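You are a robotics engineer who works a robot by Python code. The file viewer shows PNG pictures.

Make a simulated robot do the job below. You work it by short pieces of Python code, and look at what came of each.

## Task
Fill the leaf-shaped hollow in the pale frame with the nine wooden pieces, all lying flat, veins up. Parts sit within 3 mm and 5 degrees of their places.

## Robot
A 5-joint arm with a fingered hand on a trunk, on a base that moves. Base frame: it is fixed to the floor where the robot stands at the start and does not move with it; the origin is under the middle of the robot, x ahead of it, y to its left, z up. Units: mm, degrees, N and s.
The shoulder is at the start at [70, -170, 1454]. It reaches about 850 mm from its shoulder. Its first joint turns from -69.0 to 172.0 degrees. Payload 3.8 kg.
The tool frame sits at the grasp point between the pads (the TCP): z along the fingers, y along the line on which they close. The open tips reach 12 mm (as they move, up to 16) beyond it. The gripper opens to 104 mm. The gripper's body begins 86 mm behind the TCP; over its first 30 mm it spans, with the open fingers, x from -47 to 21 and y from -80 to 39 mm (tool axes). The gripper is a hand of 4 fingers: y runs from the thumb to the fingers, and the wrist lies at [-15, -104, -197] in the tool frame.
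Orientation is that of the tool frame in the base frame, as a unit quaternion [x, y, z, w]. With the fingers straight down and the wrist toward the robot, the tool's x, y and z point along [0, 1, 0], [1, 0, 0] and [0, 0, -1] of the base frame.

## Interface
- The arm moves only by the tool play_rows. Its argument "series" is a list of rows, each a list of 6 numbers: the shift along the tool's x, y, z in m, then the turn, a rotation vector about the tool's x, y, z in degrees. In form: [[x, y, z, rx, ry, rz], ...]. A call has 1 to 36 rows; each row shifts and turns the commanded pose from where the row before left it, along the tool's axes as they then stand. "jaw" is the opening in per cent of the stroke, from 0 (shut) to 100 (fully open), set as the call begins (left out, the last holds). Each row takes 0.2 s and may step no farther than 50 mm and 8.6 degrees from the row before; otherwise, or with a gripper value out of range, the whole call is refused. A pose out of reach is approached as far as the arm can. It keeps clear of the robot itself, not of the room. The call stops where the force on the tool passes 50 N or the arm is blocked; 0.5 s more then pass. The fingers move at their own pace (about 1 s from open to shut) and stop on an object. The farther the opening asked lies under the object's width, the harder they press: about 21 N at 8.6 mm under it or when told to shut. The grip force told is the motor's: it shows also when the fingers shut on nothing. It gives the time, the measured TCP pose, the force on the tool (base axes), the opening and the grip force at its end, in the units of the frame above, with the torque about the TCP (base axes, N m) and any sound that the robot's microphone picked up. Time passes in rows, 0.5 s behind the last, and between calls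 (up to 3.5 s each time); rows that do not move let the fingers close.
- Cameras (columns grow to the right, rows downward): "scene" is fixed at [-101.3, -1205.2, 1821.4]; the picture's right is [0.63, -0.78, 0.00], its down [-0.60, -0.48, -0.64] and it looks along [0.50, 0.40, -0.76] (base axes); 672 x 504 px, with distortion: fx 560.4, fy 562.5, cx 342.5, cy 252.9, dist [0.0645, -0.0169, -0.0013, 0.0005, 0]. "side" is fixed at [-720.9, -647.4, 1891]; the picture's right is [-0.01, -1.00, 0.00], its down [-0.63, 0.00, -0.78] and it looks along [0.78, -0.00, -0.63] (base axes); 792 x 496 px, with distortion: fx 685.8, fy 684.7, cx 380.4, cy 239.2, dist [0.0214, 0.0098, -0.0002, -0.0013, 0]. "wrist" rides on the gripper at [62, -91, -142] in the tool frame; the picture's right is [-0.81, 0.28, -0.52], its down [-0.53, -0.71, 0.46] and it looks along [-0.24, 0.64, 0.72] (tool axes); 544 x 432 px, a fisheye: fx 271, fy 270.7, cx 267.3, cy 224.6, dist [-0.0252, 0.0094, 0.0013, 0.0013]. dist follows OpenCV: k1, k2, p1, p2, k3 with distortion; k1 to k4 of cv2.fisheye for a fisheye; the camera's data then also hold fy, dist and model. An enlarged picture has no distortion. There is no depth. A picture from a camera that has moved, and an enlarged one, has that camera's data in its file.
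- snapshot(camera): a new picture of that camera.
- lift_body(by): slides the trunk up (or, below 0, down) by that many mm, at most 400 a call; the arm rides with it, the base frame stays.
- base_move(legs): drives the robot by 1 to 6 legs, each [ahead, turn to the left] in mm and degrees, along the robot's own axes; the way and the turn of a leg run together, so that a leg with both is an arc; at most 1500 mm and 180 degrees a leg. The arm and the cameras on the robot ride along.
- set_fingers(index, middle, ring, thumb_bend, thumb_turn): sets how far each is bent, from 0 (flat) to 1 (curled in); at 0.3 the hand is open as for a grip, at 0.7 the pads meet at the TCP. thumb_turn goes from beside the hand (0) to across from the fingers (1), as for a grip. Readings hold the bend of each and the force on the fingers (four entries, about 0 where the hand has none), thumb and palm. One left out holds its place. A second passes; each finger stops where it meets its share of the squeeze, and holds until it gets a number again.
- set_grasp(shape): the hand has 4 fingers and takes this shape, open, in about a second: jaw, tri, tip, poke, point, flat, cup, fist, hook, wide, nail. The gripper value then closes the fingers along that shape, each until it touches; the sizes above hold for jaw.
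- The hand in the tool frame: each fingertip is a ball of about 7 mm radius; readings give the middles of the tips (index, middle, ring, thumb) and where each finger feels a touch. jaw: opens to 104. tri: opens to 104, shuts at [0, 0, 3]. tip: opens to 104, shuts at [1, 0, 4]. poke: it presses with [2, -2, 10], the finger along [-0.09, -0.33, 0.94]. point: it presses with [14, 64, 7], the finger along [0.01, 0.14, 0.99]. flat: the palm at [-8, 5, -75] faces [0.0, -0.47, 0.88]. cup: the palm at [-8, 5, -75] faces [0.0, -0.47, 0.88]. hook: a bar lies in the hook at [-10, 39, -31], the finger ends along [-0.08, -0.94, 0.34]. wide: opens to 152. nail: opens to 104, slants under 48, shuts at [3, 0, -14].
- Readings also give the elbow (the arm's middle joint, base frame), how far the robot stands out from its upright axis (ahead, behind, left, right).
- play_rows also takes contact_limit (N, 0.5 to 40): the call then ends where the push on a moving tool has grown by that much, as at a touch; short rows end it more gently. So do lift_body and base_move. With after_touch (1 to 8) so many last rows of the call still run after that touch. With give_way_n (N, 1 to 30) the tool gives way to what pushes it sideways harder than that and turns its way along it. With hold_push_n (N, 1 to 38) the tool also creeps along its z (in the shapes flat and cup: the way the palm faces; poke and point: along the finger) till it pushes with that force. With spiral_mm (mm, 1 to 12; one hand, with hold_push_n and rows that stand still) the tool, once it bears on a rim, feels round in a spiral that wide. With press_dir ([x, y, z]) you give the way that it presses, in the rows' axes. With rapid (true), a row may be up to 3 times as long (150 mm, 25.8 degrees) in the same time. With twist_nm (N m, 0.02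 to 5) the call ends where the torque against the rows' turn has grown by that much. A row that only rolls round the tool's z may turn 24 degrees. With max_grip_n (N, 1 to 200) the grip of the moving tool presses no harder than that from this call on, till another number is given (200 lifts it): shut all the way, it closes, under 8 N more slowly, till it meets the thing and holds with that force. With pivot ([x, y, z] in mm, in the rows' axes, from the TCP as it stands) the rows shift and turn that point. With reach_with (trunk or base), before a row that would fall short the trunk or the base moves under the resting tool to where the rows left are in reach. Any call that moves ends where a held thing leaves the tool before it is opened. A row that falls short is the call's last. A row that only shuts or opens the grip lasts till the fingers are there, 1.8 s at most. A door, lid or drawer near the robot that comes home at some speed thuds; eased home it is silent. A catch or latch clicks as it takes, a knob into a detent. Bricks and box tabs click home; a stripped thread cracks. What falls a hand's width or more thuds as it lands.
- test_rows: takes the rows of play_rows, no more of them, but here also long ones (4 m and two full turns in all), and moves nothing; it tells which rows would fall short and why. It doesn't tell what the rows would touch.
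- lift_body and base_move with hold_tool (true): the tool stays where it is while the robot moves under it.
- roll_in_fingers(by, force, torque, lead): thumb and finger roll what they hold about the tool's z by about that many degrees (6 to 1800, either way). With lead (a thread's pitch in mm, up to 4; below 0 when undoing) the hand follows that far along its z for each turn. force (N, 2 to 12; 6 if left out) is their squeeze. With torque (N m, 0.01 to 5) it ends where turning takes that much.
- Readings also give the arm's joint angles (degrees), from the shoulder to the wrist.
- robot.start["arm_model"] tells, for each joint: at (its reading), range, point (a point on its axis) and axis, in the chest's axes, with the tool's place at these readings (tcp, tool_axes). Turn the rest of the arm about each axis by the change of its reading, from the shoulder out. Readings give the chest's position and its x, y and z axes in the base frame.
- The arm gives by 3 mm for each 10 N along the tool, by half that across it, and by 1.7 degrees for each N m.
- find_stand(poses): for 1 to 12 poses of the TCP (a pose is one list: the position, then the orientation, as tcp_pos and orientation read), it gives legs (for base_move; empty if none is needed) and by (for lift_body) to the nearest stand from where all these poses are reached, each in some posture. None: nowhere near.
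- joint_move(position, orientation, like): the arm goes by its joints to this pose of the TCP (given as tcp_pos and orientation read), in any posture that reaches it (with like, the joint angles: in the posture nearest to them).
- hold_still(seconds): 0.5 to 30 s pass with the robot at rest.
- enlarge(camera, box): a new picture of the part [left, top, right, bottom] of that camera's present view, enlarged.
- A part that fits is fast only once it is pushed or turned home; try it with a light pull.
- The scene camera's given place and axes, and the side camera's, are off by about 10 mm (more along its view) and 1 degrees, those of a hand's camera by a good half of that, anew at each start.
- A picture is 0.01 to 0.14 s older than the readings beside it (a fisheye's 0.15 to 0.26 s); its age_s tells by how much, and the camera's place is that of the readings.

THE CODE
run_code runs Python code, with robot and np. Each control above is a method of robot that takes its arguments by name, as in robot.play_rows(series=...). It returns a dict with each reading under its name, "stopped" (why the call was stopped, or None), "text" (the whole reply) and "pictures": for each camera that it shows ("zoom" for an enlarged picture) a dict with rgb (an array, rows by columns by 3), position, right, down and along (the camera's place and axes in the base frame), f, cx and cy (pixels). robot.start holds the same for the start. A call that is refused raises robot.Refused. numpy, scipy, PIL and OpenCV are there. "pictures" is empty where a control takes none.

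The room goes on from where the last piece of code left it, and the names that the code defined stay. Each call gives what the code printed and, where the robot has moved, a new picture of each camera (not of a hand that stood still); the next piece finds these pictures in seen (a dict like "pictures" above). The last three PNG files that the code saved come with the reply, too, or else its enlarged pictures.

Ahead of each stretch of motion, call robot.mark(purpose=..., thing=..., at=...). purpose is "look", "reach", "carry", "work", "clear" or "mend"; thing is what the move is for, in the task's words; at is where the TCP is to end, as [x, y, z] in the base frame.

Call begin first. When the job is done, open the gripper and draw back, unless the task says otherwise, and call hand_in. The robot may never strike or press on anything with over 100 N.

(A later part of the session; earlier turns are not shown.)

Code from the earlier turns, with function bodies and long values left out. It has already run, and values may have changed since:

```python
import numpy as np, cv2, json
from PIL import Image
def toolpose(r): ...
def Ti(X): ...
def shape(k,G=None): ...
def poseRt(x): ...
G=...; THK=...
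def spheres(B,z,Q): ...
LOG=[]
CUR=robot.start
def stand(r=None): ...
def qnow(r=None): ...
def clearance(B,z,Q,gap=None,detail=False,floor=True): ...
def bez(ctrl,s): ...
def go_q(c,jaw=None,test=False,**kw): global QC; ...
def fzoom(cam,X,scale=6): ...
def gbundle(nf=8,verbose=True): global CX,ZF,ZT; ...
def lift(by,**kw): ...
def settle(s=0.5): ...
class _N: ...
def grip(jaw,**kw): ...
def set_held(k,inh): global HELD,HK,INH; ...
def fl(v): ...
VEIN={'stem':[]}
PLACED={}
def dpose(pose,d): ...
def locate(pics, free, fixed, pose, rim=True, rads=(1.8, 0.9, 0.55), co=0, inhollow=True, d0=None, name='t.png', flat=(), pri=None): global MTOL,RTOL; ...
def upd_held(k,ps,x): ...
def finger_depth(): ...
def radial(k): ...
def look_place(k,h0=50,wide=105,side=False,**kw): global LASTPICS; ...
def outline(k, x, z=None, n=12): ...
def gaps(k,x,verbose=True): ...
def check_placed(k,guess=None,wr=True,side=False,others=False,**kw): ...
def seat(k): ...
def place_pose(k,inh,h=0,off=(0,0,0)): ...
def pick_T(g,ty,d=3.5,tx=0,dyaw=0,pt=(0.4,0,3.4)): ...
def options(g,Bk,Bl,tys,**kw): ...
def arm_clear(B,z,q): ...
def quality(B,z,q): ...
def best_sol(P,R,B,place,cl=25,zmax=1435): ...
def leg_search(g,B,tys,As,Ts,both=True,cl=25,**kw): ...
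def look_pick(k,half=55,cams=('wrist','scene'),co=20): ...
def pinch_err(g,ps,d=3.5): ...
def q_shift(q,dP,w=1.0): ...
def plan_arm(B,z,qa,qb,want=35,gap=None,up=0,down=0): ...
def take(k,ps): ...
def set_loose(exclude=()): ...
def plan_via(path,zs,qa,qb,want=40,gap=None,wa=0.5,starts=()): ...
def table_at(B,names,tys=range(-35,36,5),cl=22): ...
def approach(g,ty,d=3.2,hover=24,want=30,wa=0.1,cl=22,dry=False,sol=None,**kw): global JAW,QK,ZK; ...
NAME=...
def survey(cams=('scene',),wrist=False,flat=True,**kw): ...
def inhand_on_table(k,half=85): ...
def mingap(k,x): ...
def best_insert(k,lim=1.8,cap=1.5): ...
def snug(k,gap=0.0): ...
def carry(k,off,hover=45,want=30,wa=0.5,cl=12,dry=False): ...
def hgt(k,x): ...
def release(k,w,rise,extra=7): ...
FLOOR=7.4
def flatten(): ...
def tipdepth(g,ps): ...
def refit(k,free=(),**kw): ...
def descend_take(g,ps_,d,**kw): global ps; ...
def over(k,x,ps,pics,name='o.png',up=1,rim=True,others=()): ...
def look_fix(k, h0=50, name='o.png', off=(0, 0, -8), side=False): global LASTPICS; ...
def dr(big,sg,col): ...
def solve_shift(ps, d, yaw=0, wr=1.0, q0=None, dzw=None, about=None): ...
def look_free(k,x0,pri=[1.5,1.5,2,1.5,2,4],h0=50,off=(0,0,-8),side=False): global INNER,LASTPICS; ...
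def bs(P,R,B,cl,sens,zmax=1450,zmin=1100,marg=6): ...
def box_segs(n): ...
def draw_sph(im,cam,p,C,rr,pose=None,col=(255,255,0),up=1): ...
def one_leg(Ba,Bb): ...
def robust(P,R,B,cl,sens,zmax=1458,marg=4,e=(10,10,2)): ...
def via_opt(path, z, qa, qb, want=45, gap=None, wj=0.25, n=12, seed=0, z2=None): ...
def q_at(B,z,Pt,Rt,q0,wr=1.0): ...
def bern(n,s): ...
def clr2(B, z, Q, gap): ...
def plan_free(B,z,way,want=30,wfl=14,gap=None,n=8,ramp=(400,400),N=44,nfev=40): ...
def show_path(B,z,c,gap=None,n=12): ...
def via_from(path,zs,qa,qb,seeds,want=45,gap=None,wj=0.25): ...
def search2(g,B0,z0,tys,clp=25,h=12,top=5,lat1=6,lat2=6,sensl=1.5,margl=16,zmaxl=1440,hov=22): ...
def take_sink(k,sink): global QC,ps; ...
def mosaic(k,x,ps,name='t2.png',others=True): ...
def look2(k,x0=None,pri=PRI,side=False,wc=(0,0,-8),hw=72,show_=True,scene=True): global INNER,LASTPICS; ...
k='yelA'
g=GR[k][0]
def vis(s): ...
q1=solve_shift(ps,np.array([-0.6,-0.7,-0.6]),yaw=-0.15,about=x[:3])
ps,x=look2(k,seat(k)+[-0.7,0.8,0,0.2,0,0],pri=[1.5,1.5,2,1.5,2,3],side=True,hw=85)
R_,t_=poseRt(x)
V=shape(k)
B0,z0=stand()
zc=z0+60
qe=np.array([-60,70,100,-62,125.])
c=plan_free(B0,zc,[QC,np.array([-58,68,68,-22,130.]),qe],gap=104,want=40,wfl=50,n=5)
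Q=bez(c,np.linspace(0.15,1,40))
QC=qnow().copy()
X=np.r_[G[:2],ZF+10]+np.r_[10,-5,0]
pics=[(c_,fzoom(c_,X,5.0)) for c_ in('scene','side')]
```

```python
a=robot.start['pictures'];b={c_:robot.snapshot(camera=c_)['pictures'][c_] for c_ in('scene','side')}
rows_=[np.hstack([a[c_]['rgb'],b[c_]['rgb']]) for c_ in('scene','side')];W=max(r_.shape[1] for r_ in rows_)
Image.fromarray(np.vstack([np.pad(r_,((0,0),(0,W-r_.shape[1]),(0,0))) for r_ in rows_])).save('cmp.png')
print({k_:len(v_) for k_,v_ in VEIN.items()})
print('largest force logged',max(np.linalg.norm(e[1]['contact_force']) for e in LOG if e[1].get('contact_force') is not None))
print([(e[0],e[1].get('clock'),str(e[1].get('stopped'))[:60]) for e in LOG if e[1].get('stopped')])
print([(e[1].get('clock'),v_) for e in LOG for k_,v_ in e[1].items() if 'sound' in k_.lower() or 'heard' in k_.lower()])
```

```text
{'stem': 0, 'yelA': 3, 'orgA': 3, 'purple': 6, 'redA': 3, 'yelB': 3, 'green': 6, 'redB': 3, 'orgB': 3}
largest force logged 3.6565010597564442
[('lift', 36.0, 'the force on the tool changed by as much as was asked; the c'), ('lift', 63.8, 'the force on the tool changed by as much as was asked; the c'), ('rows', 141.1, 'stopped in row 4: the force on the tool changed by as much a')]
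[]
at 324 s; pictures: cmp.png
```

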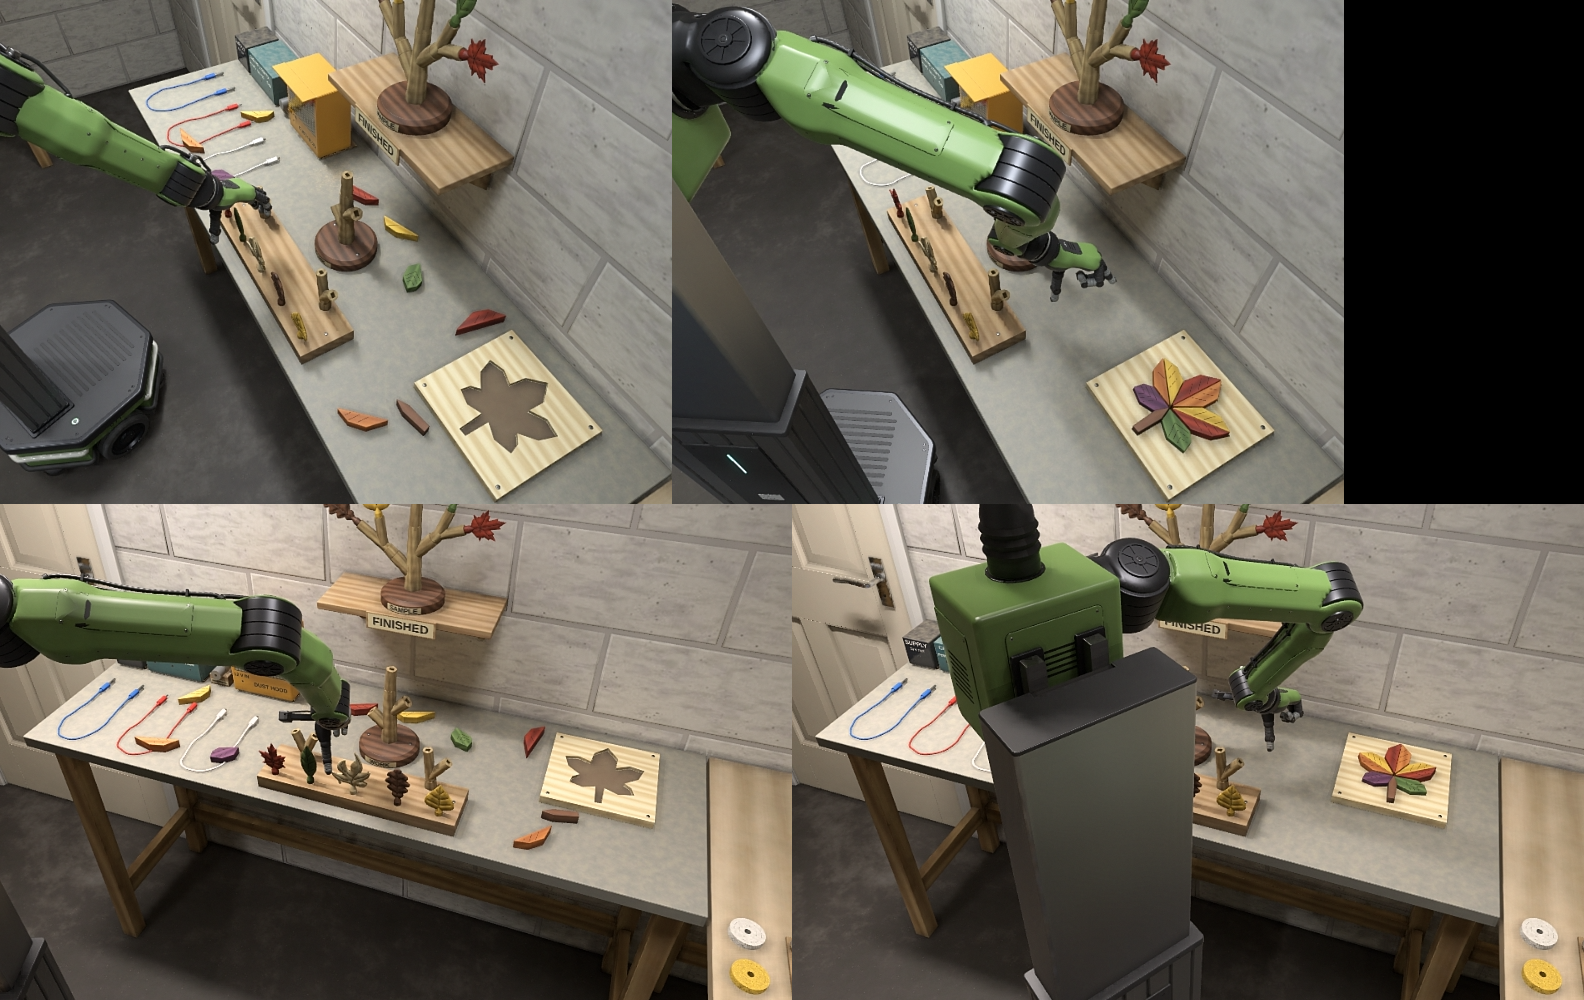

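Request:
hand_in()

```text
Handed in.
```

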